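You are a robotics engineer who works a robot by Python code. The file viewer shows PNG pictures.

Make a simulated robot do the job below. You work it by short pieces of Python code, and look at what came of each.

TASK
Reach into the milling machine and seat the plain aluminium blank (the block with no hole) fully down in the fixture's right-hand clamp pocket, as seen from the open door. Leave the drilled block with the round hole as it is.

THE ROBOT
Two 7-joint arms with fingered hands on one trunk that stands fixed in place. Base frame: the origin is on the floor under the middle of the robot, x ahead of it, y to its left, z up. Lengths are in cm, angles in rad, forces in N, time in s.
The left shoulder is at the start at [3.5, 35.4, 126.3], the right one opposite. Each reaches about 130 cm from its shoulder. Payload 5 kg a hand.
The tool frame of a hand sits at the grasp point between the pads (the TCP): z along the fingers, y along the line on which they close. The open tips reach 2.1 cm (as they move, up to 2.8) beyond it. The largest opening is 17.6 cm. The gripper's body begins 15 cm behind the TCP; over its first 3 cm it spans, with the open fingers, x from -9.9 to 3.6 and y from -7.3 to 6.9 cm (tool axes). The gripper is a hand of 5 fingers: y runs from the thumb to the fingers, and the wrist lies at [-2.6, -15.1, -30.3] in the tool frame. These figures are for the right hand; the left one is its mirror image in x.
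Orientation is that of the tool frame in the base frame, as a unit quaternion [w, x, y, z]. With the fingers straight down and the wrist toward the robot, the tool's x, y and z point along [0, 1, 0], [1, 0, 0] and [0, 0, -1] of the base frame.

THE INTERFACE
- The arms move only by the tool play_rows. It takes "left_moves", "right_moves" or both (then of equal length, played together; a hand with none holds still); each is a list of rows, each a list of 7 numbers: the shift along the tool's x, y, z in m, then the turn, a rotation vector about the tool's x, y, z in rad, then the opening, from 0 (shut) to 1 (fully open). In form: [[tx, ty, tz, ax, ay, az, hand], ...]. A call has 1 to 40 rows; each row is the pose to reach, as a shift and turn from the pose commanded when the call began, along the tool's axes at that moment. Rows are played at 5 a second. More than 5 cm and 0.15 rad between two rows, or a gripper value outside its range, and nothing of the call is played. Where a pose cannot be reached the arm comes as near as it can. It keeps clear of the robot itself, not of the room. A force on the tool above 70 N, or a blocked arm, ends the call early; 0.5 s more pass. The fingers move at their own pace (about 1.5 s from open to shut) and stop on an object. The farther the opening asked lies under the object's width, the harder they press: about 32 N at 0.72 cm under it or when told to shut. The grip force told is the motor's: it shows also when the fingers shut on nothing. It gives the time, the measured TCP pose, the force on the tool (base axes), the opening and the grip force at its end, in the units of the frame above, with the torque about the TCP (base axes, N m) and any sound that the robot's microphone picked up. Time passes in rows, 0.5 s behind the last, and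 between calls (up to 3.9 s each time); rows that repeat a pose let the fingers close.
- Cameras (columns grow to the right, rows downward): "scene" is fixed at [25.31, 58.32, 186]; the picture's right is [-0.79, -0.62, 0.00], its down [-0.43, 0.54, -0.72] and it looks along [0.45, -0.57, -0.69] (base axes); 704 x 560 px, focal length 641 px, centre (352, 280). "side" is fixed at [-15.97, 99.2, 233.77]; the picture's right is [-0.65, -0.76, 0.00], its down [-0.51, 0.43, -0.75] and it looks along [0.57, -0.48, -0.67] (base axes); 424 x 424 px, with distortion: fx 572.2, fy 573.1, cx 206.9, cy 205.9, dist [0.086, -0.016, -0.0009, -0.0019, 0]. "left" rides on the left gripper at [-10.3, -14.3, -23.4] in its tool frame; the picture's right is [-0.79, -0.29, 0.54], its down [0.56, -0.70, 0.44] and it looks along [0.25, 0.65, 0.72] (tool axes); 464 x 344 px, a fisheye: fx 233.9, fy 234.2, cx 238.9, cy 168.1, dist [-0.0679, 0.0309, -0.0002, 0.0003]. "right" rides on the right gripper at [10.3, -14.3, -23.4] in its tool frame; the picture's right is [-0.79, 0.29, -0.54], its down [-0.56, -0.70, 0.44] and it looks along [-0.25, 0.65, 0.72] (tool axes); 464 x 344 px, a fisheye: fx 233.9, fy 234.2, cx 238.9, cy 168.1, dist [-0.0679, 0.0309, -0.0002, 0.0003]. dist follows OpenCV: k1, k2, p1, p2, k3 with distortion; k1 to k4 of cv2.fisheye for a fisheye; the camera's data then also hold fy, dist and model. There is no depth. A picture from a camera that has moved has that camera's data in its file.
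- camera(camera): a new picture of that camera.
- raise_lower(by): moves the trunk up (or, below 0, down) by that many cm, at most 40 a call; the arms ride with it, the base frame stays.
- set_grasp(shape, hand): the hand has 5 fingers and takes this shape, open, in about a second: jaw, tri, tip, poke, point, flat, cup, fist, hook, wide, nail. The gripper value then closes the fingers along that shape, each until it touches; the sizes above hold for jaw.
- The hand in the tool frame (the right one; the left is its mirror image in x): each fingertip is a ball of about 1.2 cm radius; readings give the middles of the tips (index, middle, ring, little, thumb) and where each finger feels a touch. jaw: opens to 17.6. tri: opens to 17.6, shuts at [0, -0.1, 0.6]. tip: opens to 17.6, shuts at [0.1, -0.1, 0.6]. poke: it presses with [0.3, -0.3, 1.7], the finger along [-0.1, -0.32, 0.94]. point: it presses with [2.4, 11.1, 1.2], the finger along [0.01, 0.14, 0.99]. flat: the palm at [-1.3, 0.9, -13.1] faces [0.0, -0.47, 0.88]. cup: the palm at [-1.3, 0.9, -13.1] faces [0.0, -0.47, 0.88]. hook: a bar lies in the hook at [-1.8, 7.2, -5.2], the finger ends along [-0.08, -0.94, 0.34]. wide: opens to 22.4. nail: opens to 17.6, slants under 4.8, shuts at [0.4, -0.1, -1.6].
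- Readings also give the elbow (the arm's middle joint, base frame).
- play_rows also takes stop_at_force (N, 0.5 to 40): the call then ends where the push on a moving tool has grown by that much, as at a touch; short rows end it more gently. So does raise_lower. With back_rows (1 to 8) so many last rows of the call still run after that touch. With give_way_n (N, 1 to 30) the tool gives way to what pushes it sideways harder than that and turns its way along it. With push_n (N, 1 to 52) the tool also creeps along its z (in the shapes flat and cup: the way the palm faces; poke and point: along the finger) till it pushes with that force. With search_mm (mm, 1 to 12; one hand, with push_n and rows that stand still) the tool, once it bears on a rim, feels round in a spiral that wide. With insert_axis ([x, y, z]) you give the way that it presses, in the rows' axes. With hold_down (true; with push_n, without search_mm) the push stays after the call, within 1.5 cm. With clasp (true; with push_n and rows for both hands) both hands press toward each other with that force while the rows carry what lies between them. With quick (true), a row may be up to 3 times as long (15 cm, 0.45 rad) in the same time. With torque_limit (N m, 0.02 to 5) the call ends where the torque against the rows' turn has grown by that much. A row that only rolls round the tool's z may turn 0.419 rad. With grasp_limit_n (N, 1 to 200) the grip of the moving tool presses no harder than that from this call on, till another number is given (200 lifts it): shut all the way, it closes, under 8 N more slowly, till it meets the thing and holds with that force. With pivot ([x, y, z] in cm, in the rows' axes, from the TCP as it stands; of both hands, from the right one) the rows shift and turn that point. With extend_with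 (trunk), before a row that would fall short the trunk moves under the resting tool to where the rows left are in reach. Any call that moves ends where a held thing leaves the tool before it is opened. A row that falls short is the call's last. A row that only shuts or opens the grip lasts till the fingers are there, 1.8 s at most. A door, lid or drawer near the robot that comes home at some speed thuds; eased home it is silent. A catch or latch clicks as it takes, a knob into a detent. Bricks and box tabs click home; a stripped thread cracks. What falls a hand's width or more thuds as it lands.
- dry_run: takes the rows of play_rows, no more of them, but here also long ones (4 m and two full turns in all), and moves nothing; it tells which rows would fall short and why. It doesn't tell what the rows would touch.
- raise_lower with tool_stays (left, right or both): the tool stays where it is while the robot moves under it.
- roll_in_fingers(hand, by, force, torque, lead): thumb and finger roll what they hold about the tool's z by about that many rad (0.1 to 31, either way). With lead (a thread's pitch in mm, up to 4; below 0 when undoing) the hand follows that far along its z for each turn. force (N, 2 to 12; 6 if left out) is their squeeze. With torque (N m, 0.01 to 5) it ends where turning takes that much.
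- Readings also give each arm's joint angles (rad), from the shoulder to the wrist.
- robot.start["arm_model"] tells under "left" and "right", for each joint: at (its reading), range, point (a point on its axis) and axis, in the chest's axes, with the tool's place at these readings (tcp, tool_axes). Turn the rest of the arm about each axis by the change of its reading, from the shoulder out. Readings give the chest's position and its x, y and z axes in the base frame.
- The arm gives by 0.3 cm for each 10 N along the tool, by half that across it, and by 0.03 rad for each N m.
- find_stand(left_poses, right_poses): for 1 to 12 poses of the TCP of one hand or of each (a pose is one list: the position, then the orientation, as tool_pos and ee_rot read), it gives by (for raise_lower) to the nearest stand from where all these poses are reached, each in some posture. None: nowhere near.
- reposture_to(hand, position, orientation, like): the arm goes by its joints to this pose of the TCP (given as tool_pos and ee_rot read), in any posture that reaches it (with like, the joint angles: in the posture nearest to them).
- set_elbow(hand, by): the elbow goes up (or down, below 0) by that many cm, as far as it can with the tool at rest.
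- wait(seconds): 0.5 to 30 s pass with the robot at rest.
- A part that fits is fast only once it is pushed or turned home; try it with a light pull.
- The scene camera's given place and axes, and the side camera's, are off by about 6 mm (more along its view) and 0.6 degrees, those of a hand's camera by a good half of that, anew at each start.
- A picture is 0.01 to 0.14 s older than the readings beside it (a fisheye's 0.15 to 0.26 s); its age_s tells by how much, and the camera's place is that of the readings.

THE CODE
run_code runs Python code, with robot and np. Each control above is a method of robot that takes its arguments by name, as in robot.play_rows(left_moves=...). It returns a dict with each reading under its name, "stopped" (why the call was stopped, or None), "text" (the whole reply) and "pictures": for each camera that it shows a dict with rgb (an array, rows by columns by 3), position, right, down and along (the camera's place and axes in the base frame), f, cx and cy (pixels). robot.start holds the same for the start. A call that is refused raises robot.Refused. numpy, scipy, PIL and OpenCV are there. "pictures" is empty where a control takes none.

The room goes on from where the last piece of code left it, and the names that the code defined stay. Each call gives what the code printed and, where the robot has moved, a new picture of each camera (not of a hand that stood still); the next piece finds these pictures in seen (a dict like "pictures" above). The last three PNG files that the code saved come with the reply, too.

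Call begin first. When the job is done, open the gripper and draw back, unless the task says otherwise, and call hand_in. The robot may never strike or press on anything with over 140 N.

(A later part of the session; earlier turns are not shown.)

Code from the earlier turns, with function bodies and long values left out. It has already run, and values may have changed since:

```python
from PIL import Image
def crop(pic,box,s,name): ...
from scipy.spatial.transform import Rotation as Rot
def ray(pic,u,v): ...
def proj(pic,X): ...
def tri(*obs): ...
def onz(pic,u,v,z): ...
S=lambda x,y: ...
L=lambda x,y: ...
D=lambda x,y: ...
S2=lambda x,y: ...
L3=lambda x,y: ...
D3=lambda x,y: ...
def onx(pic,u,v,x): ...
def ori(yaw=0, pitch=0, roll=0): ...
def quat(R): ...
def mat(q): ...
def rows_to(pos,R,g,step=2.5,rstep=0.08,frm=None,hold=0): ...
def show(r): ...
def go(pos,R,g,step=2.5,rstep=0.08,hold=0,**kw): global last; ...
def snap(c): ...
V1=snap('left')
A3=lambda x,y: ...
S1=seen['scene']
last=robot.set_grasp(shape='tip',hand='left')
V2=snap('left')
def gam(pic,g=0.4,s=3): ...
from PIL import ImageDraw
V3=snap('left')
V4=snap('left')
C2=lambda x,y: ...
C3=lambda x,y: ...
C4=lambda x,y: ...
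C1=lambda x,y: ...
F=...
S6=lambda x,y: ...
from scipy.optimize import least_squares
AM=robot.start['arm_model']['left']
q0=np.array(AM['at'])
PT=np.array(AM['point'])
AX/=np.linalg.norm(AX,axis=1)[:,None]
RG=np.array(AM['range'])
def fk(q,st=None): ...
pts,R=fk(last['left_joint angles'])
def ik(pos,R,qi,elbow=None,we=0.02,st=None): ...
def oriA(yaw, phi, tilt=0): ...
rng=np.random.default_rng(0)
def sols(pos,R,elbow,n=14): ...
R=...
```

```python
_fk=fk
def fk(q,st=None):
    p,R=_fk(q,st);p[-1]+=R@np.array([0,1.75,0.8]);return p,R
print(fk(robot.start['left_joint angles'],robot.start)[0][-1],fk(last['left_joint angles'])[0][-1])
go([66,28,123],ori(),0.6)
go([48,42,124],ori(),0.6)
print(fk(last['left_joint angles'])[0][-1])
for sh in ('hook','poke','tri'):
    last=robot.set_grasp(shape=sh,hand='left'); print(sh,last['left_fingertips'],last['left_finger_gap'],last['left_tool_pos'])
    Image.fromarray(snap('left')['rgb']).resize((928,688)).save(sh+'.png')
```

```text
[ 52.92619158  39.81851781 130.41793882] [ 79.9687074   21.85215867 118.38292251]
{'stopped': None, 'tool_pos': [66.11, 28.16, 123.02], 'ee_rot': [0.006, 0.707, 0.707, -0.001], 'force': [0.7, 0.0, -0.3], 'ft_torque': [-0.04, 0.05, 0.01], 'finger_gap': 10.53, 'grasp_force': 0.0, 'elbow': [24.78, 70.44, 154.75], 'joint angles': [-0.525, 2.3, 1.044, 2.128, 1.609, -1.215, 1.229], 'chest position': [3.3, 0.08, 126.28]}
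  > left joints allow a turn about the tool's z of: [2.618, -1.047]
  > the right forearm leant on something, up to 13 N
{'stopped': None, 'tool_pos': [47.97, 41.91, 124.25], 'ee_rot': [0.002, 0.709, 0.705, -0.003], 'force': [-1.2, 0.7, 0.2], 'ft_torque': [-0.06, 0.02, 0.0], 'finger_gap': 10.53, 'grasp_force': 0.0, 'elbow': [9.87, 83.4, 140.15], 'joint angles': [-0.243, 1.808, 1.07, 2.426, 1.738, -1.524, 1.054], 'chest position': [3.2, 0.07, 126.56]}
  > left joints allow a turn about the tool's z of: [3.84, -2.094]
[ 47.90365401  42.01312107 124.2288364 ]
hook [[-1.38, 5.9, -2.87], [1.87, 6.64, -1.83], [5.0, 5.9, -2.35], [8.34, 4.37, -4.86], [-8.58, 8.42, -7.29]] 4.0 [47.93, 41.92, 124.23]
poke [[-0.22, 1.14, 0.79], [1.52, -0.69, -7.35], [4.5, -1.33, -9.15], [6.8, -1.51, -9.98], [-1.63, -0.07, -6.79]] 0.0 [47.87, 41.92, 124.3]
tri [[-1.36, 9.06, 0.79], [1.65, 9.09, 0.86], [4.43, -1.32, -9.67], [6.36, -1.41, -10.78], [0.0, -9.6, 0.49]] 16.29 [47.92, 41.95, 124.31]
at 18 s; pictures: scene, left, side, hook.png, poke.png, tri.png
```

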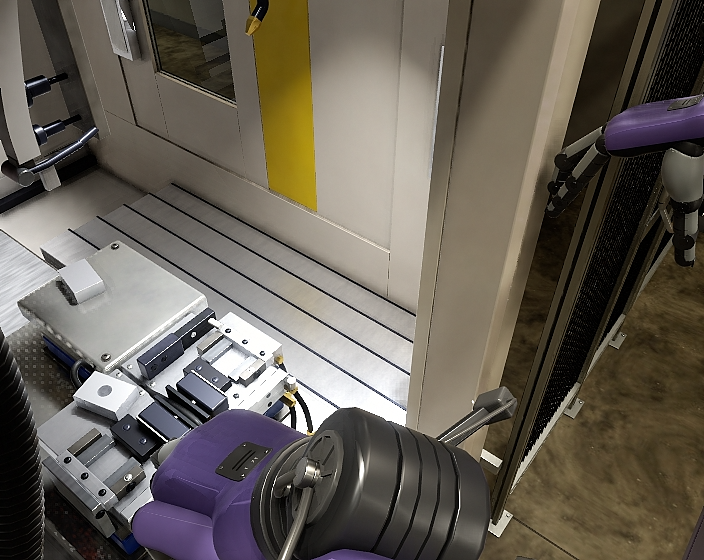

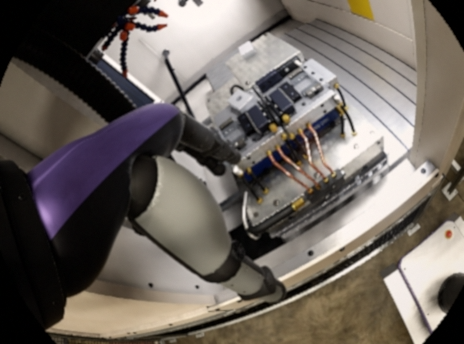

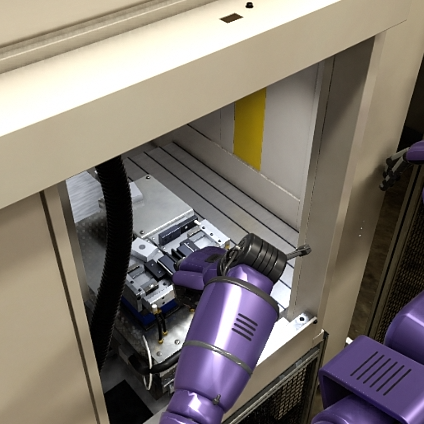

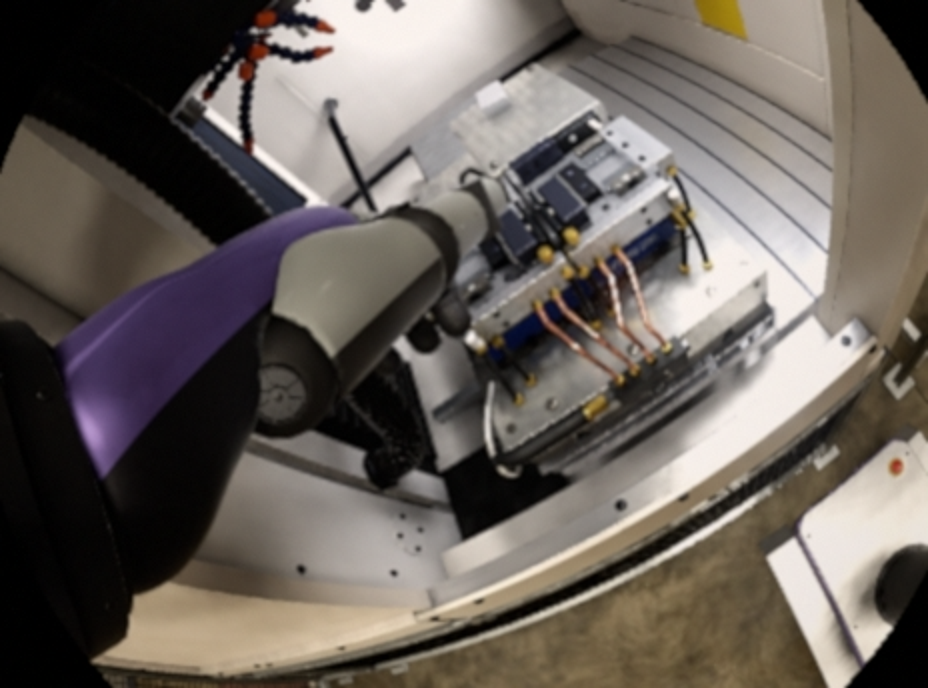

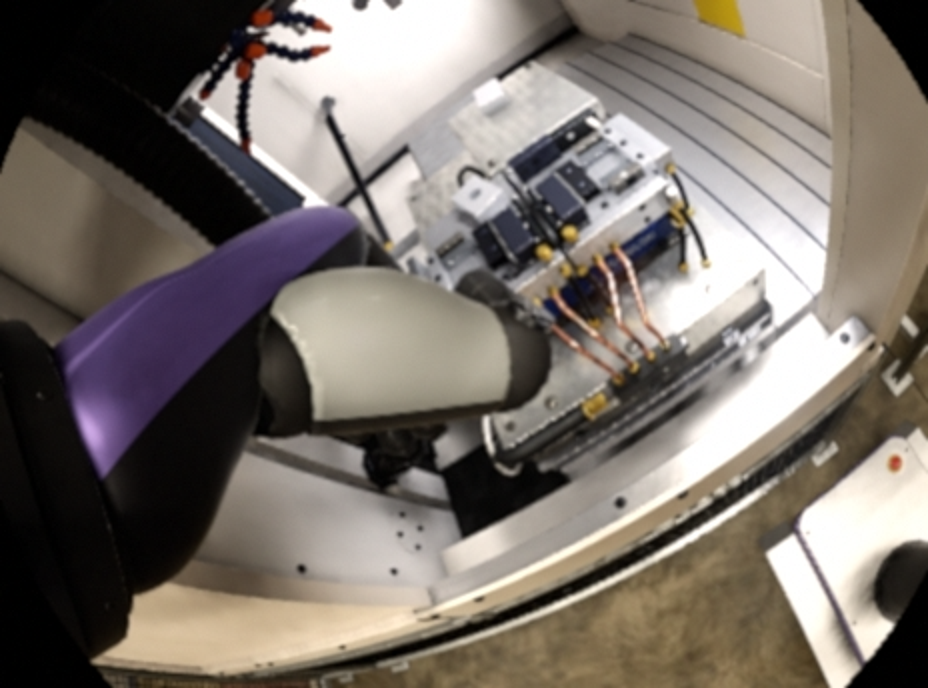

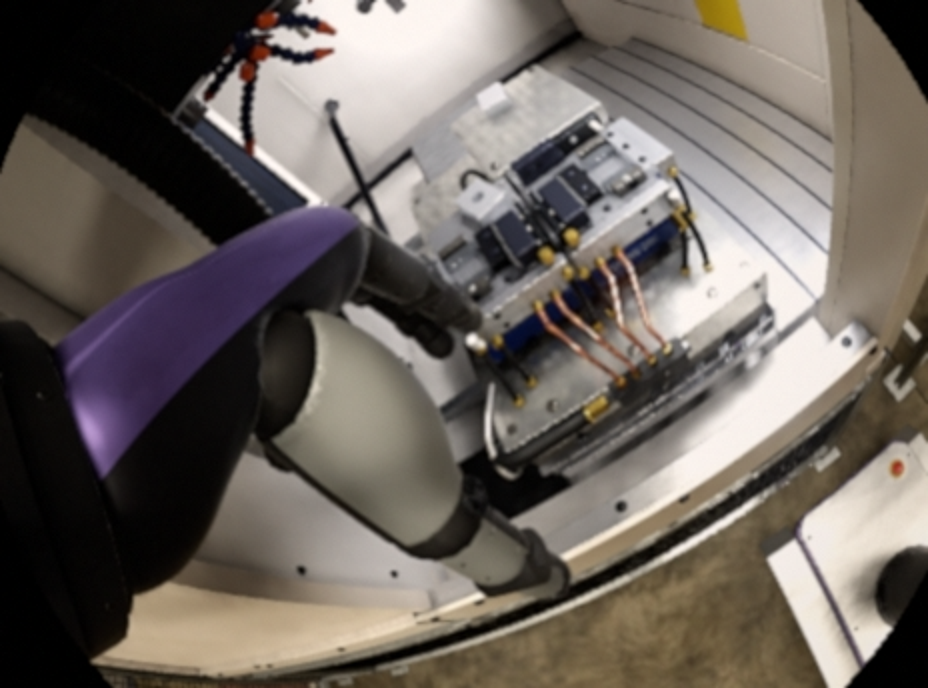

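```python
S5=seen['scene'];V5=seen['left']
print({k:v for k,v in last.items() if k.startswith('right')})
print([onz(S5,*p,0) for p in [(492,518),(575,407),(618,340)]])
RR=snap('right')
gam(RR,0.6).save('a.png')
print(proj(RR,[[45,-70,141],[36,-79,141],[50,-70,100],[50,-70,0],[30,-80,0]])*3)
crop(S5,(440,0,704,560),2,'b.png')
crop(S5,(170,280,310,420),7,'c.png')
```

```text
{'right_tool_pos': [39.52, -26.32, 125.55], 'right_ee_rot': [0.001, 0.708, 0.707, -0.001], 'right_force': [-0.8, -0.4, -0.7], 'right_ft_torque': [0.01, -0.02, 0.02], 'right_finger_gap': 17.57, 'right_grasp_force': 0.1, 'right_shape': 'jaw', 'right_fingertips': [[1.05, 10.01, 0.63], [-1.94, 9.94, 0.63], [-4.85, 10.11, 0.07], [-7.53, 9.81, -3.21], [0.08, -10.05, 0.37]], 'right_joint angles': [1.983, 0.82, -0.862, 2.534, -1.283, 2.016, -1.436], 'right_elbow': [36.33, -69.91, 141.28]}
[array([ 47.58, -38.48,   0.  ]), array([ 44.75, -91.74,   0.  ]), array([  44.71, -130.69,   -0.  ])]
[[1321.79850306  777.20221172]
 [1347.68862821  909.96378239]
 [ 936.52631246  829.19656203]
 [ 577.08285371  859.3971569 ]
 [ 585.74705236  952.17176707]]
at 20 s; pictures: a.png, b.png, c.png
```

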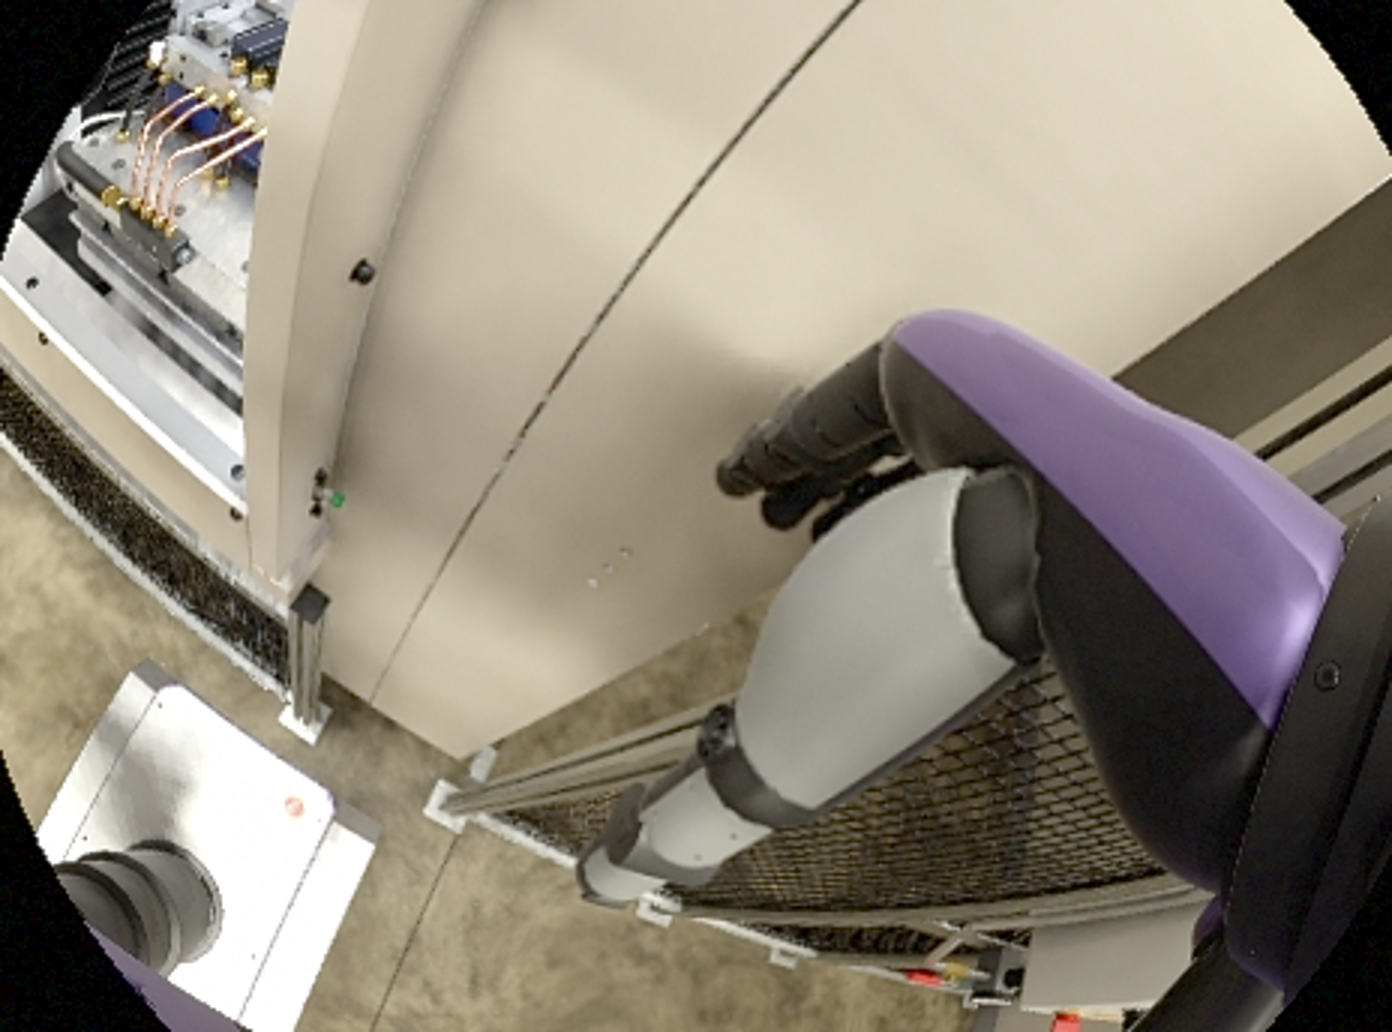

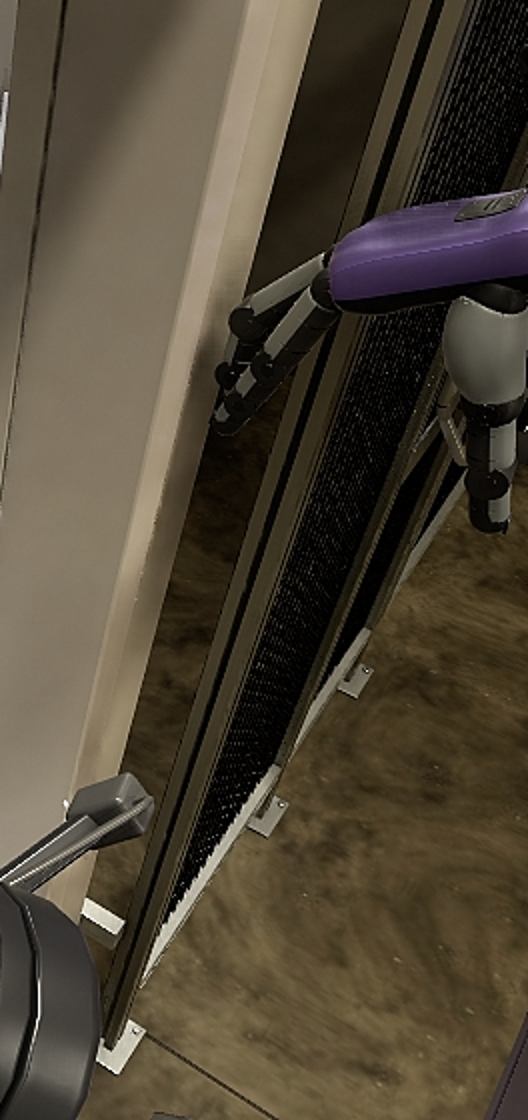

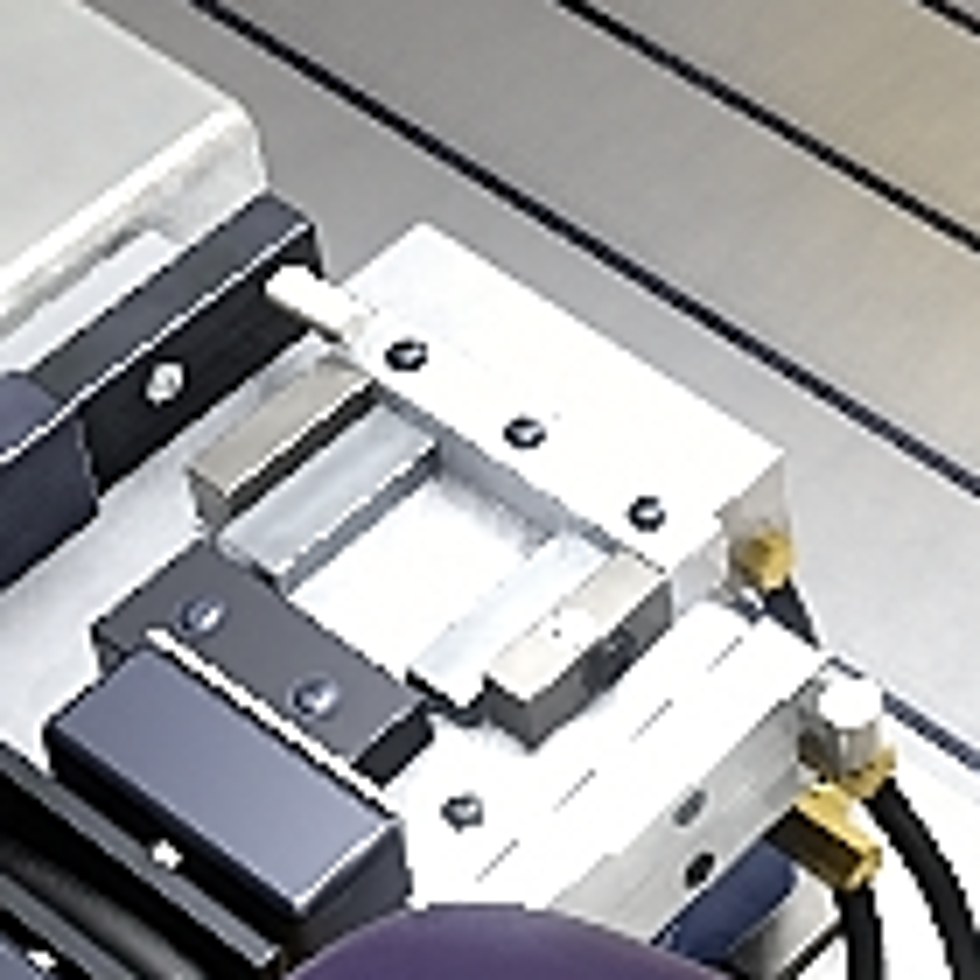

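```python
sh=np.array([3.5,-35.4,126.3]);wr=np.array([39.5-17,-26.3-2.6,125.6+31]);el=np.array(last['right_elbow'])
ax=(wr-sh)/np.linalg.norm(wr-sh)
for a in (-30,-15,15,30): print(a,(sh+Rot.from_rotvec(ax*np.radians(a)).apply(el-sh)).round(1))
last=robot.set_elbow(hand='right',by=5)
print(last['text'])
```

```text
-30 [ 17.9 -74.5 153.8]
-15 [ 27.5 -73.6 147.6]
15 [ 43.8 -63.5 135.2]
30 [ 49.3 -55.  129.9]
time_s: 23.2
left_tool_pos: [47.95, 41.94, 124.3]
left_ee_rot: [-0.006, 0.709, 0.705, -0.005]
left_force: [0.2, -0.7, -0.3]
left_ft_torque: [0.06, 0.03, -0.02]
left_finger_gap: 16.67
left_grasp_force: 0.1
left_shape: tri
left_fingertips: [[-1.53, 10.02, 0.66], [1.52, 9.99, 0.76], [4.43, -1.32, -9.67], [6.36, -1.41, -10.78], [-0.02, -10.15, 0.29]]
left_joint angles: [-0.246, 1.822, 1.07, 2.417, 1.747, -1.529, 1.051]
left_elbow: [9.97, 82.86, 140.61]
right_tool_pos: [39.45, -26.28, 125.77]
right_ee_rot: [0.001, 0.708, 0.706, -0.002]
right_force: [1.1, 0.4, 1.4]
right_ft_torque: [0.04, 0.04, 0.04]
right_finger_gap: 17.57
right_grasp_force: 0.0
right_shape: jaw
right_fingertips: [[1.05, 10.01, 0.63], [-1.94, 9.94, 0.63], [-4.85, 10.11, 0.07], [-7.53, 9.81, -3.21], [0.08, -10.05, 0.37]]
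right_joint angles: [2.182, 0.908, -1.079, 2.531, -1.265, 1.861, -1.491]
right_elbow: [30.85, -72.62, 145.26]
trunk travel left (down, up): [-42.2, 37.9]
chest position: [3.29, -0.03, 126.28]
chest axes: [[0.9973, 0.0, -0.0732], [0.0, 1.0, 0.0001], [0.0732, -0.0001, 0.9973]]
at 24 s; pictures: scene, side
```

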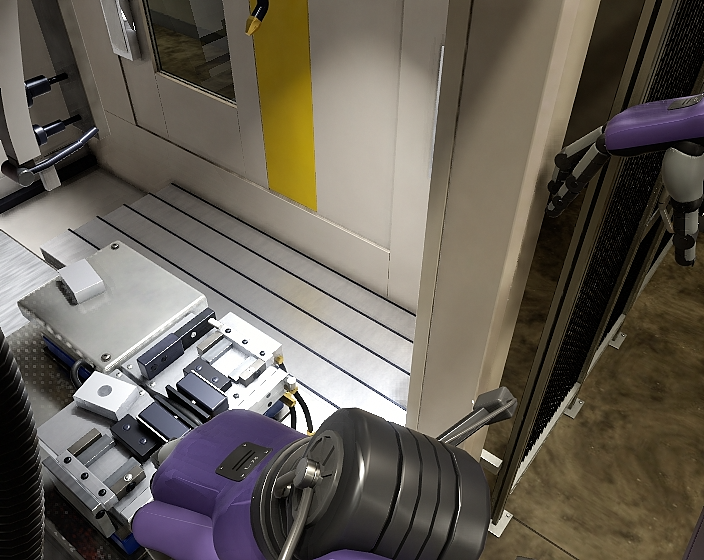

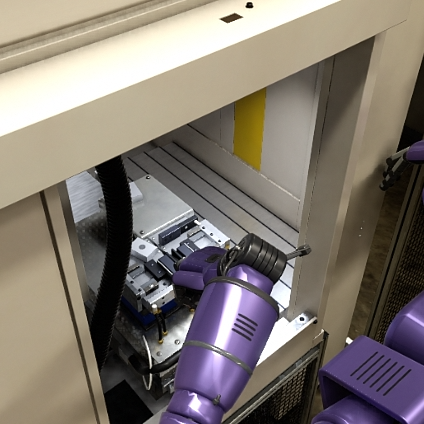

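```python
last=robot.play_rows(right_moves=[[0,0,0,0,0,0,0.35]]*2); print(last['stopped'],last['right_elbow'],[l for l in last['text'].split('\n') if 'lean' in l])
last=robot.set_elbow(hand='right',by=4); print(last['stopped'],last['right_elbow'],[l for l in last['text'].split('\n') if 'lean' in l])
last=robot.set_grasp(shape='tip',hand='left')
go(last['left_tool_pos'],mat(last['left_ee_rot']),0.3)
qa=np.array(last['left_joint angles'])
qb,e=ik(np.array([48,41,124.]),ori(),np.array([2.5,1.3,-1.7,2.4,1.7,-1.5,1.05]),np.array([15,81,138.]))
print(qb.round(3),e)
for t in np.linspace(0,1,9):
    p,R=fk(qa+(qb-qa)*t);print(round(t,2),p[3].round(0),p[5].round(0),p[-1].round(0),R[:,2].round(2))
```

```text
None [30.93, -72.72, 145.34] []
None [25.7, -73.89, 149.15] []
{'stopped': None, 'tool_pos': [47.91, 41.95, 124.32], 'ee_rot': [-0.006, 0.71, 0.704, -0.005], 'force': [0.1, 0.0, -0.5], 'ft_torque': [-0.02, -0.01, -0.01], 'finger_gap': 5.17, 'grasp_force': 0.0, 'elbow': [9.72, 82.83, 140.62], 'joint angles': [-0.246, 1.822, 1.07, 2.417, 1.747, -1.529, 1.051], 'chest position': [3.26, -0.02, 126.28]}
  > left joints allow a turn about the tool's z of: [3.84, -2.094]
[ 2.42   1.326 -1.555  2.422  1.712 -1.647  1.102] 0.0011098818218679548
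0.0 [ 10.  83. 141.] [ 31.  45. 155.] [ 48.  42. 124.] [-0.  0. -1.]
0.12 [  6.  84. 138.] [ 30.  48. 155.] [ 47.  46. 124.] [ 0.01 -0.04 -1.  ]
0.25 [  4.  85. 135.] [ 29.  51. 154.] [ 47.  48. 123.] [ 0.02 -0.1  -0.99]
0.38 [  4.  85. 131.] [ 29.  53. 153.] [ 47.  48. 123.] [ 0.02 -0.16 -0.99]
0.5 [  6.  85. 129.] [ 29.  53. 152.] [ 47.  46. 122.] [ 0.01 -0.2  -0.98]
0.62 [  9.  85. 128.] [ 30.  52. 152.] [ 47.  44. 122.] [ 0.   -0.21 -0.98]
0.75 [ 12.  85. 130.] [ 31.  50. 153.] [ 48.  42. 122.] [-0.01 -0.17 -0.98]
0.88 [ 14.  84. 133.] [ 31.  46. 154.] [ 48.  41. 123.] [-0.01 -0.1  -0.99]
1.0 [ 14.  83. 137.] [ 31.  44. 155.] [ 48.  41. 124.] [-0.  0. -1.]
at 34 s; pictures: scene, right, left, side
```

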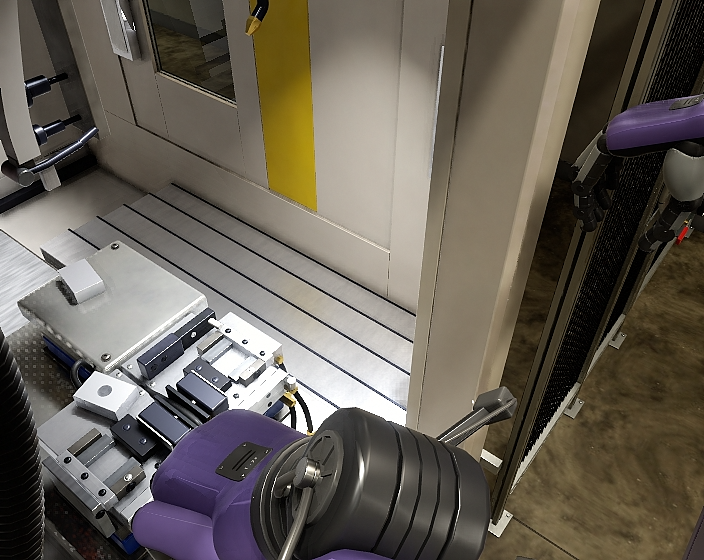

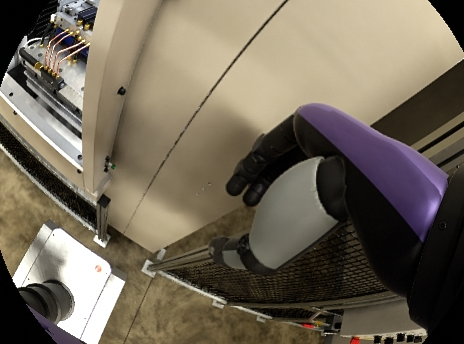

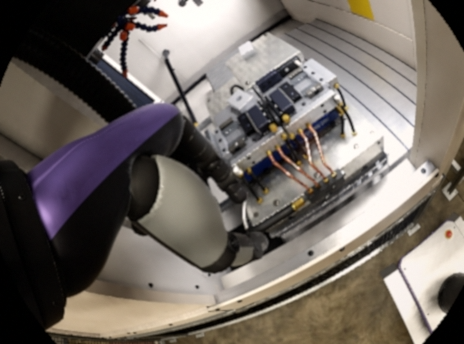

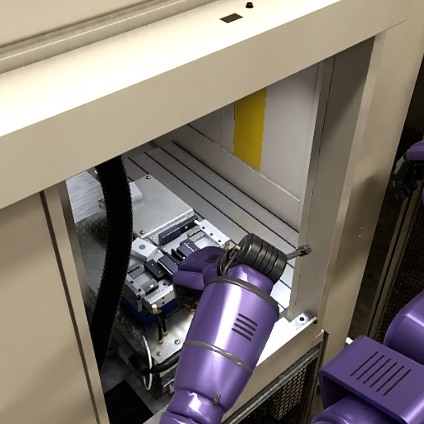

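```python
last=robot.reposture_to(hand='left',position=[48,41,124.],orientation=[float(x) for x in quat(ori())],like=[float(x) for x in qb]); show(last)
```

```text
{'stopped': None, 'tool_pos': [47.98, 41.07, 124.04], 'ee_rot': [0.0, 0.707, 0.707, -0.001], 'force': [-0.5, -0.7, 0.5], 'ft_torque': [-0.03, -0.02, 0.0], 'finger_gap': 5.05, 'grasp_force': 0.1, 'elbow': [14.92, 83.03, 136.51], 'joint angles': [2.306, 1.337, -1.436, 2.44, 1.688, -1.663, 1.11], 'chest position': [3.34, 0.01, 126.75]}
at 46 s; pictures: scene, left, side
```

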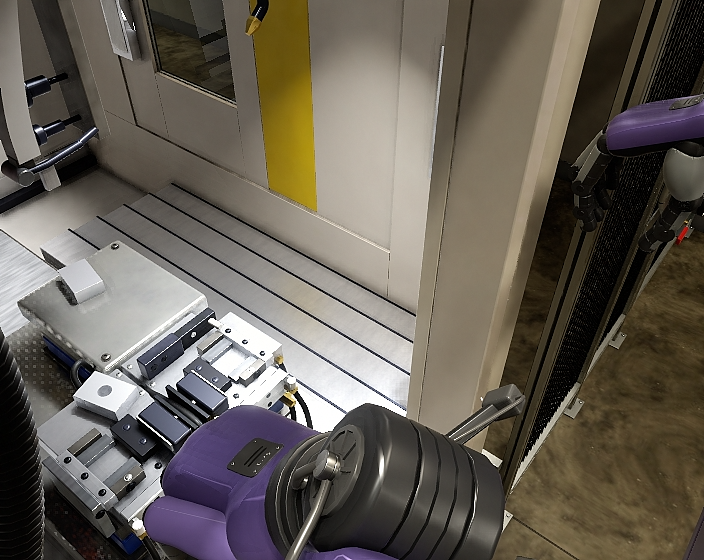

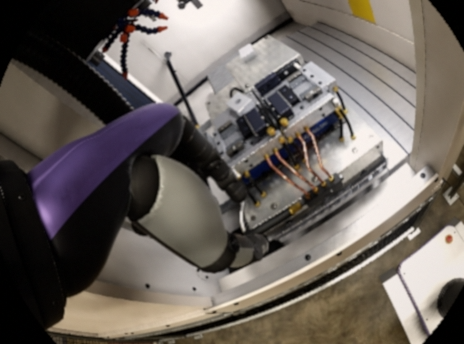

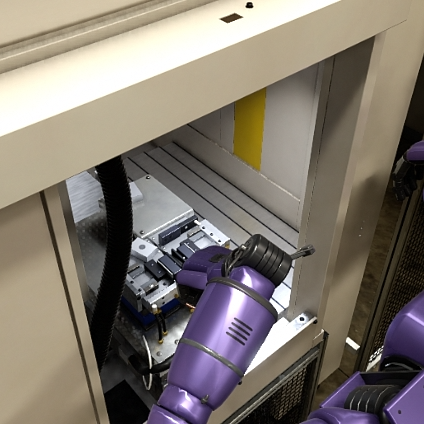

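```python
go([58,28,124],ori(),0.3)
last=robot.set_elbow(hand='left',by=12); show(last)
```

```text
{'stopped': None, 'tool_pos': [58.03, 27.93, 123.94], 'ee_rot': [-0.001, 0.707, 0.707, -0.001], 'force': [0.6, 1.4, 0.7], 'ft_torque': [-0.08, -0.1, 0.02], 'finger_gap': 5.05, 'grasp_force': 0.1, 'elbow': [29.37, 74.27, 144.92], 'joint angles': [2.239, 0.958, -1.527, 2.274, 1.552, -1.592, 1.316], 'chest position': [3.21, 0.08, 126.7]}
  > left joints allow a turn about the tool's z of: [3.84, -2.269]
{'stopped': None, 'tool_pos': [58.05, 27.95, 123.9], 'ee_rot': [-0.001, 0.707, 0.707, 0.0], 'force': [-0.2, 0.9, -1.4], 'ft_torque': [-0.05, 0.0, -0.02], 'finger_gap': 5.05, 'grasp_force': 0.0, 'elbow': [20.34, 71.86, 155.67], 'joint angles': [2.731, 0.885, -2.087, 2.274, 1.681, -1.271, 1.297], 'chest position': [3.3, -0.08, 126.32]}
at 50 s; pictures: scene, left, side
```

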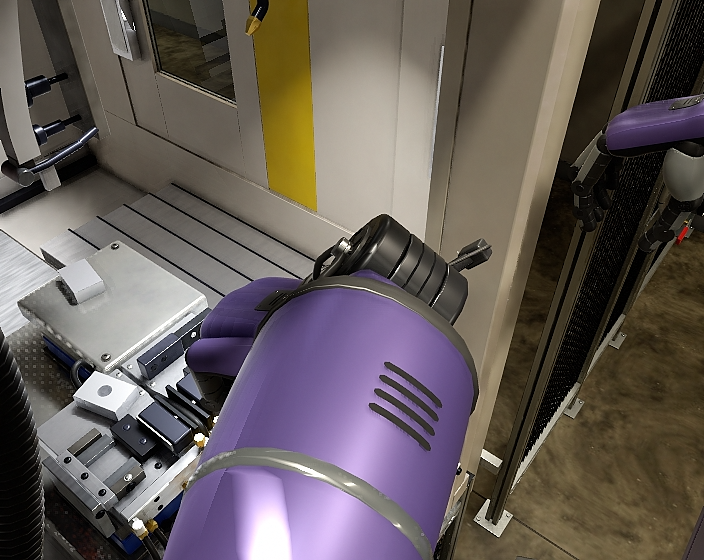

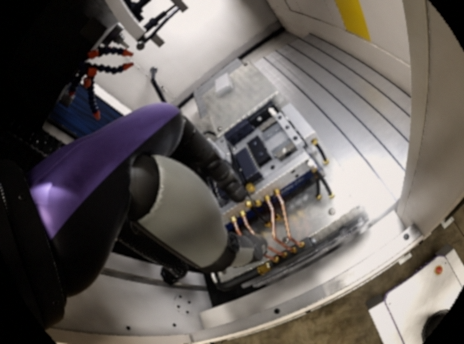

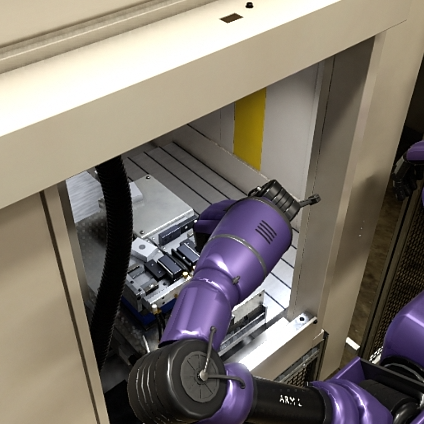

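```python
def cropat(V,X,h,s,g=1):
    u,v=proj(V,X)[0].round().astype(int)
    a=(255*(V['rgb']/255.)**g).astype(np.uint8)
    return Image.fromarray(a).crop((u-h,v-h,u+h,v+h)).resize((2*h*s,2*h*s),Image.BICUBIC),(int(u-h),int(v-h))
def sheet(items,name):
    W=sum(i.width for i in items);im=Image.new('RGB',(W,max(i.height for i in items)));x=0
    for i in items: im.paste(i,(x,0));x+=i.width
    im.save(name)
Bc=[110,24.6,110.5]
o=[cropat(V,Bc,35,10,1.5) for V in (V2,V3)];print([a[1] for a in o]);sheet([a[0] for a in o],'a.png')
o=[cropat(V,Bc,35,10,1.5) for V in (V4,S5)];print([a[1] for a in o]);sheet([a[0] for a in o],'b.png')
sheet([Image.fromarray(V['rgb']).crop((180,40,330,190)).resize((750,750),Image.BICUBIC) for V in (V3,V4)],'c.png')
```

```text
[(200, 61), (210, 79)]
[(179, 90), (48, 244)]
at 50 s; pictures: a.png, b.png, c.png
```

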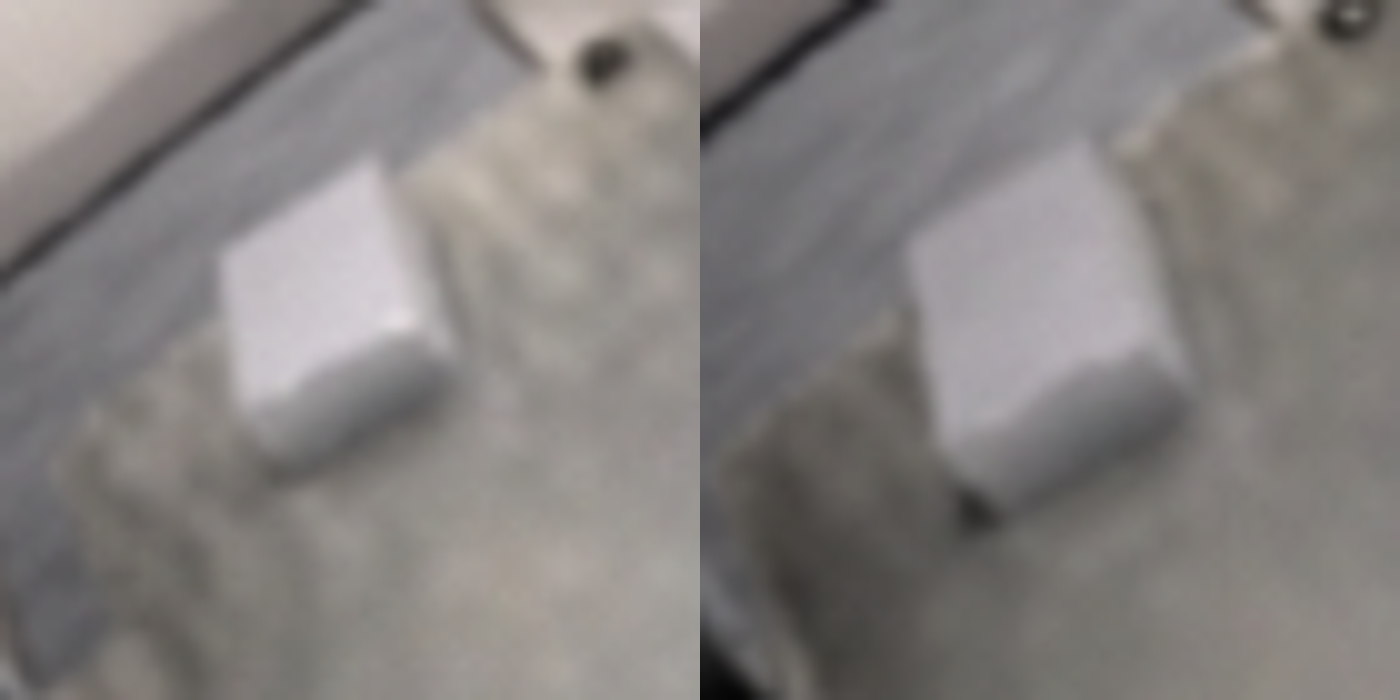

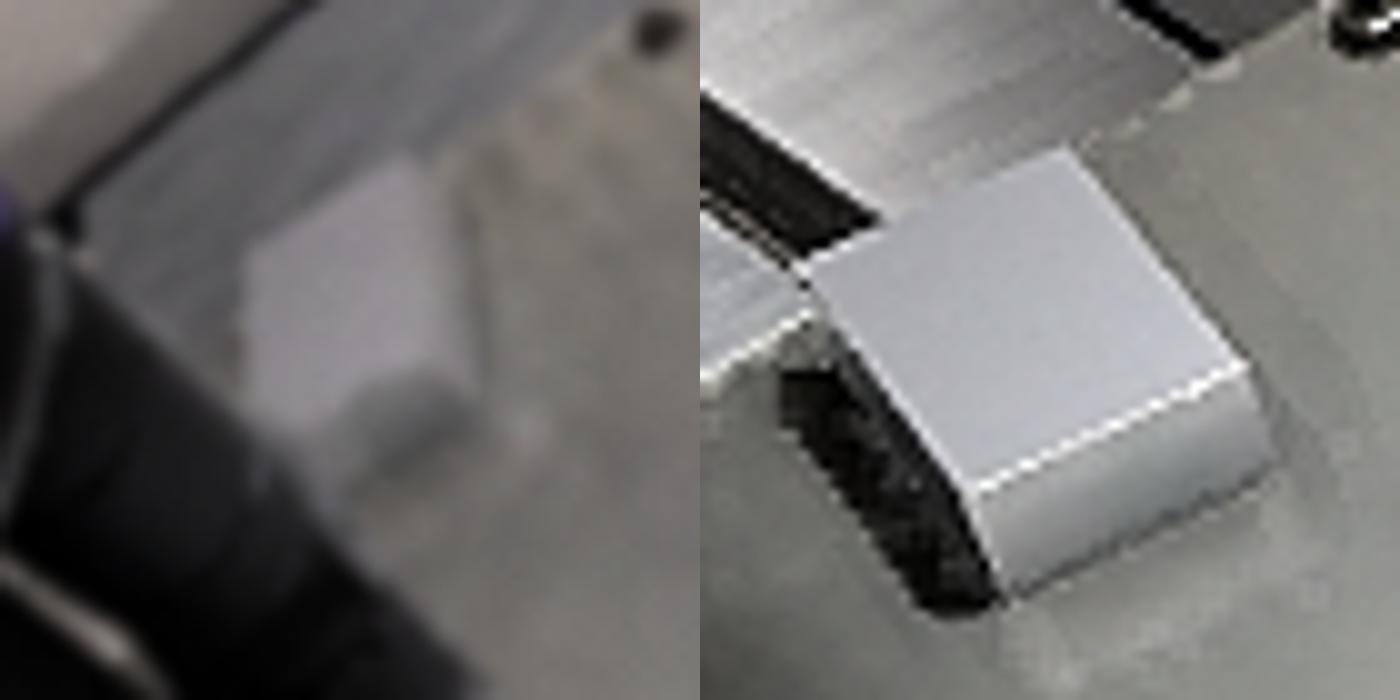

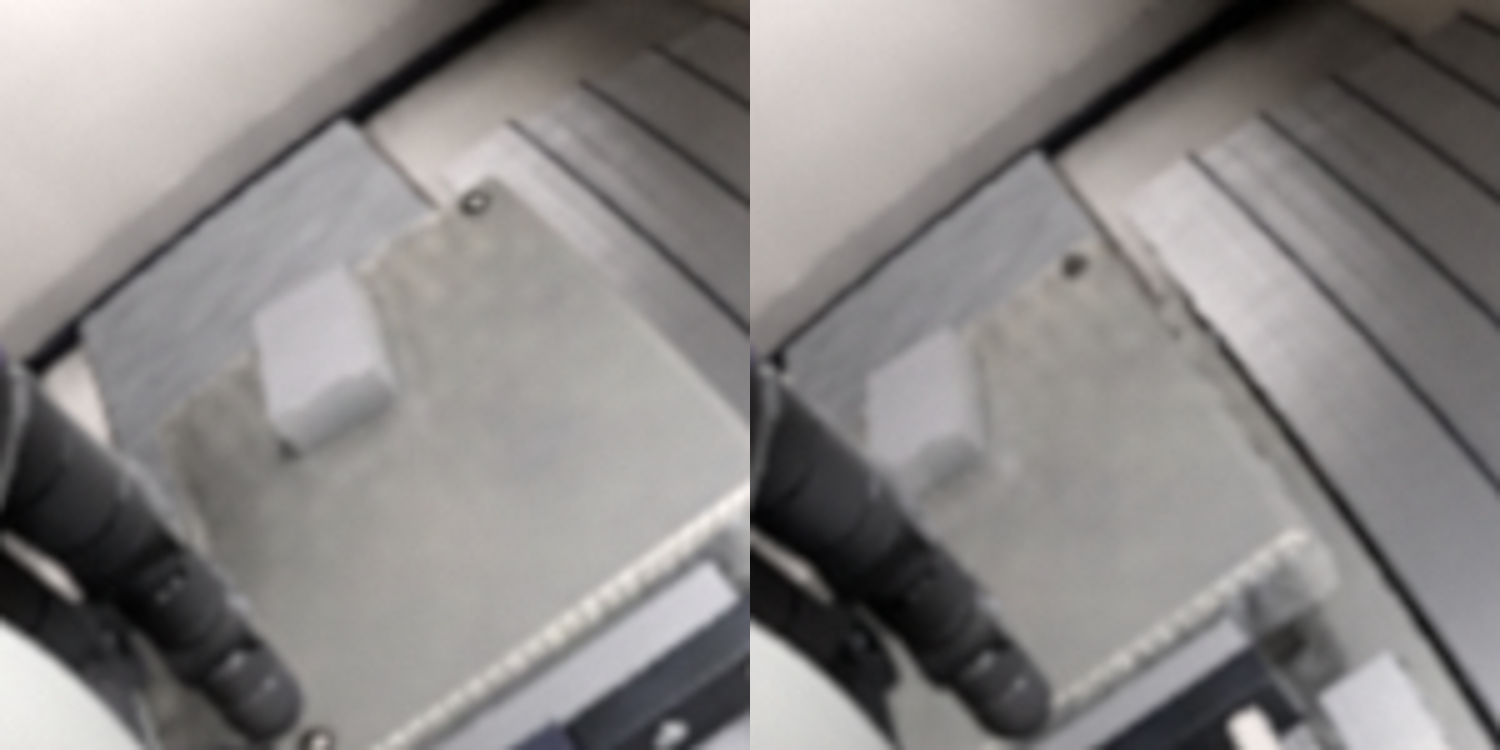

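```python
def mk(V,ox,oy,s,dx=0): return lambda x,y:(V,ox+(x-dx)/s-.5,oy+y/s-.5)
S7=mk(S5,170,280,7);B2=mk(V2,200,61,10);B3=mk(V3,210,79,10,700);B4=mk(V4,179,90,10);BS=mk(S5,48,244,10,700)
E3=mk(V3,180,40,5);E4=mk(V4,180,40,5,750);T2=mk(V2,0,0,3)
G={k:list(v) for k,v in F.items() if k in('screwA','screwB','screwC','pin','basescrew','jaw far left','jaw far right','rear stop near-left top','rear stop far-left top','front stop far left','front stop near left','blackbar screw','front pad far left')}
G['screwA']+=[S7(407,355),L(514,270)];G['screwB']+=[S7(525,433),L(548,300)];G['screwC']+=[S7(647,513),L(581,331)]
G['basescrew']+=[S7(463,811),L(506,430)];G['blackbar screw']+=[S7(164,383),L(442,275)]
G['jaw far left']+=[S7(92,622)];G['jaw far right']+=[S7(205,538)]
G['rear stop near-left top']+=[S7(226,497)];G['rear stop far-left top']+=[S7(187,470)]
G['front stop far left']+=[S7(485,677)];G['front stop near left']+=[S7(526,705)];G['front pad far left']+=[S7(409,670)]
G['pin']+=[S7(565,628)]
G['cover far']=[S(344,77),L(349,99),A3(760,217),B2(603,63),E3(475,202),E4(1074,265)]
G['cover near']=[S(317,411),L(281,316),A3(686,424),T2(691,463)]
G['blank FL']=[B2(218,255),B3(905,240),B4(245,250),BS(797,268)]
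G['blank FR']=[B2(374,155),B3(1083,138),B4(408,155),BS(1064,146)]
G['blank NL']=[B2(243,418),B3(940,455),BS(975,495)]
G['blank NR']=[B2(412,322),B3(1145,345),BS(1247,365)]
G['blank NR bot']=[B2(458,365),B3(1195,397),BS(1276,470)]
G['blank NL bot']=[B2(280,480),B3(998,525),BS(1005,607)]
G['yellow']=[S2(634,423),L3(1150,115),A3(1138,148),T2(1208,132)]
G['bolt']=[L3(1281,602),A3(1241,755),T2(1347,861),(S5,0,0)][:3]
G['changer']=[L3(585,74),A3(440,163),S2(50,352),T2(362,124)]
G['slot1']=[E3(512,122),E4(1188,153),S(205,27)]
G['slot2']=[E3(583,82),E4(1260,114),(S5,97.5,216)]
G['hole']=[S6(449,184),L(251,386),T2(648,556)]
def corr(pic,par):
    if pic.get('model')=='fisheye': c=par[6:12]
    elif pic.get('model') is None: c=par[:6]
    else: return pic
    Rm=np.stack([pic['right'],pic['down'],pic['along']],1)
    R2=Rm@Rot.from_rotvec(c[3:]).as_matrix()
    o=dict(pic);o['position']=np.array(pic['position'])+Rm@c[:3];o['right'],o['down'],o['along']=R2.T
    return o
def BA(G):
    keys=list(G);X0=np.array([tri(*G[k])[0] for k in keys])
    sig=np.array([.4,.4,.7,.007,.007,.007,.25,.25,.3,.004,.004,.004])
    def f(x):
        par=x[:12];X=x[12:].reshape(-1,3);r=[par/sig];cache={}
        for k,Xk in zip(keys,X):
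            for pic,u,v in G[k]:
                if id(pic) not in cache: cache[id(pic)]=corr(pic,par)
                r.append((proj(cache[id(pic)],Xk)[0]-[u,v])/0.45)
        return np.concatenate(r)
    s=least_squares(f,np.concatenate([np.zeros(12),X0.ravel()]),loss='soft_l1',x_scale='jac')
    print('rms',np.sqrt(np.mean(s.fun[12:]**2))*.45,'par',s.x[:12].round(4))
    return s.x[:12],dict(zip(keys,s.x[12:].reshape(-1,3)))
PAR,XX=BA(G)
for k,v in XX.items(): print(k,v.round(2))
```

```text
rms 0.5999143715084369 par [ 8.2800e-02 -6.3710e-01 -4.5320e-01 -4.5000e-03 -4.1000e-03  6.7000e-03
 -8.6000e-03  1.0150e-01  1.3057e+00  1.1000e-03 -4.2000e-03  7.4000e-03]
screwA [ 83.3   17.33 109.94]
screwB [ 79.52  17.31 109.88]
screwC [ 75.7   17.32 109.93]
pin [ 74.9   20.66 109.87]
basescrew [ 74.26  24.71 108.22]
jaw far left [ 82.95  26.9  110.07]
jaw far right [ 82.86  23.86 110.07]
rear stop near-left top [ 83.57  22.55 109.63]
rear stop far-left top [ 84.8   22.63 109.8 ]
front stop far left [ 75.47  22.69 109.84]
front stop near left [ 74.16  22.54 109.7 ]
front pad far left [ 77.44  23.14 108.98]
blackbar screw [ 86.84  21.4  110.19]
cover far [116.21  14.86 108.64]
cover near [ 95.34  32.26 108.82]
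blank FL [115.63  26.39 111.31]
blank FR [114.68  21.66 111.22]
blank NL [108.07  27.92 111.6 ]
blank NR [107.25  23.17 111.41]
blank NR bot [107.61  23.16 108.98]
blank NL bot [108.12  28.19 109.13]
yellow [106.64 -30.84  93.34]
bolt [48.78  6.76 88.58]
changer [ 99.53  30.92 140.32]
slot1 [166.88   1.38  78.39]
slot2 [165.16  -6.76  78.4 ]
hole [ 88.55  36.82 110.68]
at 50 s; pictures: none, as the robot has not moved
```

```python
def tips(st): return np.array(st['left_tool_pos'])+np.array(st['left_fingertips'])@mat(st['left_ee_rot']).T
def draw_tips(pic,st,box,s,idx=(0,4),g=0.6):
    a=(255*(pic['rgb']/255.)**g).astype(np.uint8)
    im=Image.fromarray(a).crop(box);im=im.resize((im.width*s,im.height*s),Image.BICUBIC);d=ImageDraw.Draw(im)
    for pc,col in ((pic,'red'),(corr(pic,PAR),'lime')):
        for X in tips(st)[list(idx)]:
            v=X-pc['position'];v/=np.linalg.norm(v);e1=np.cross(v,[0,0,1]);e1/=np.linalg.norm(e1);e2=np.cross(v,e1)
            pp=(proj(pc,[X+1.2*(np.cos(t)*e1+np.sin(t)*e2) for t in np.linspace(0,2*np.pi,30)])-box[:2]+.5)*s
            d.line([tuple(p) for p in pp],fill=col)
    return im
go([70,24,121],ori(0,15),0.6)
st6=last;V6=snap('left');S6p=snap('scene')
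draw_tips(V6,st6,(190,130,320,300),6).save('a.png')
u,v=proj(S6p,last['left_tool_pos'])[0].astype(int)
draw_tips(S6p,st6,(u-80,v-80,u+80,v+80),6).save('b.png')
```

```text
{'stopped': None, 'tool_pos': [70.06, 23.89, 121.0], 'ee_rot': [0.089, 0.703, 0.699, 0.095], 'force': [-0.6, 0.3, 1.4], 'ft_torque': [0.09, -0.17, 0.03], 'finger_gap': 10.54, 'grasp_force': 0.0, 'elbow': [28.01, 68.35, 155.2], 'joint angles': [2.557, 0.78, -2.1, 2.258, 1.222, -1.173, 1.541], 'chest position': [3.29, -0.12, 126.28]}
  > left joints allow a turn about the tool's z of: [4.014, -2.269]
at 52 s; pictures: scene, left, side, a.png, b.png
```

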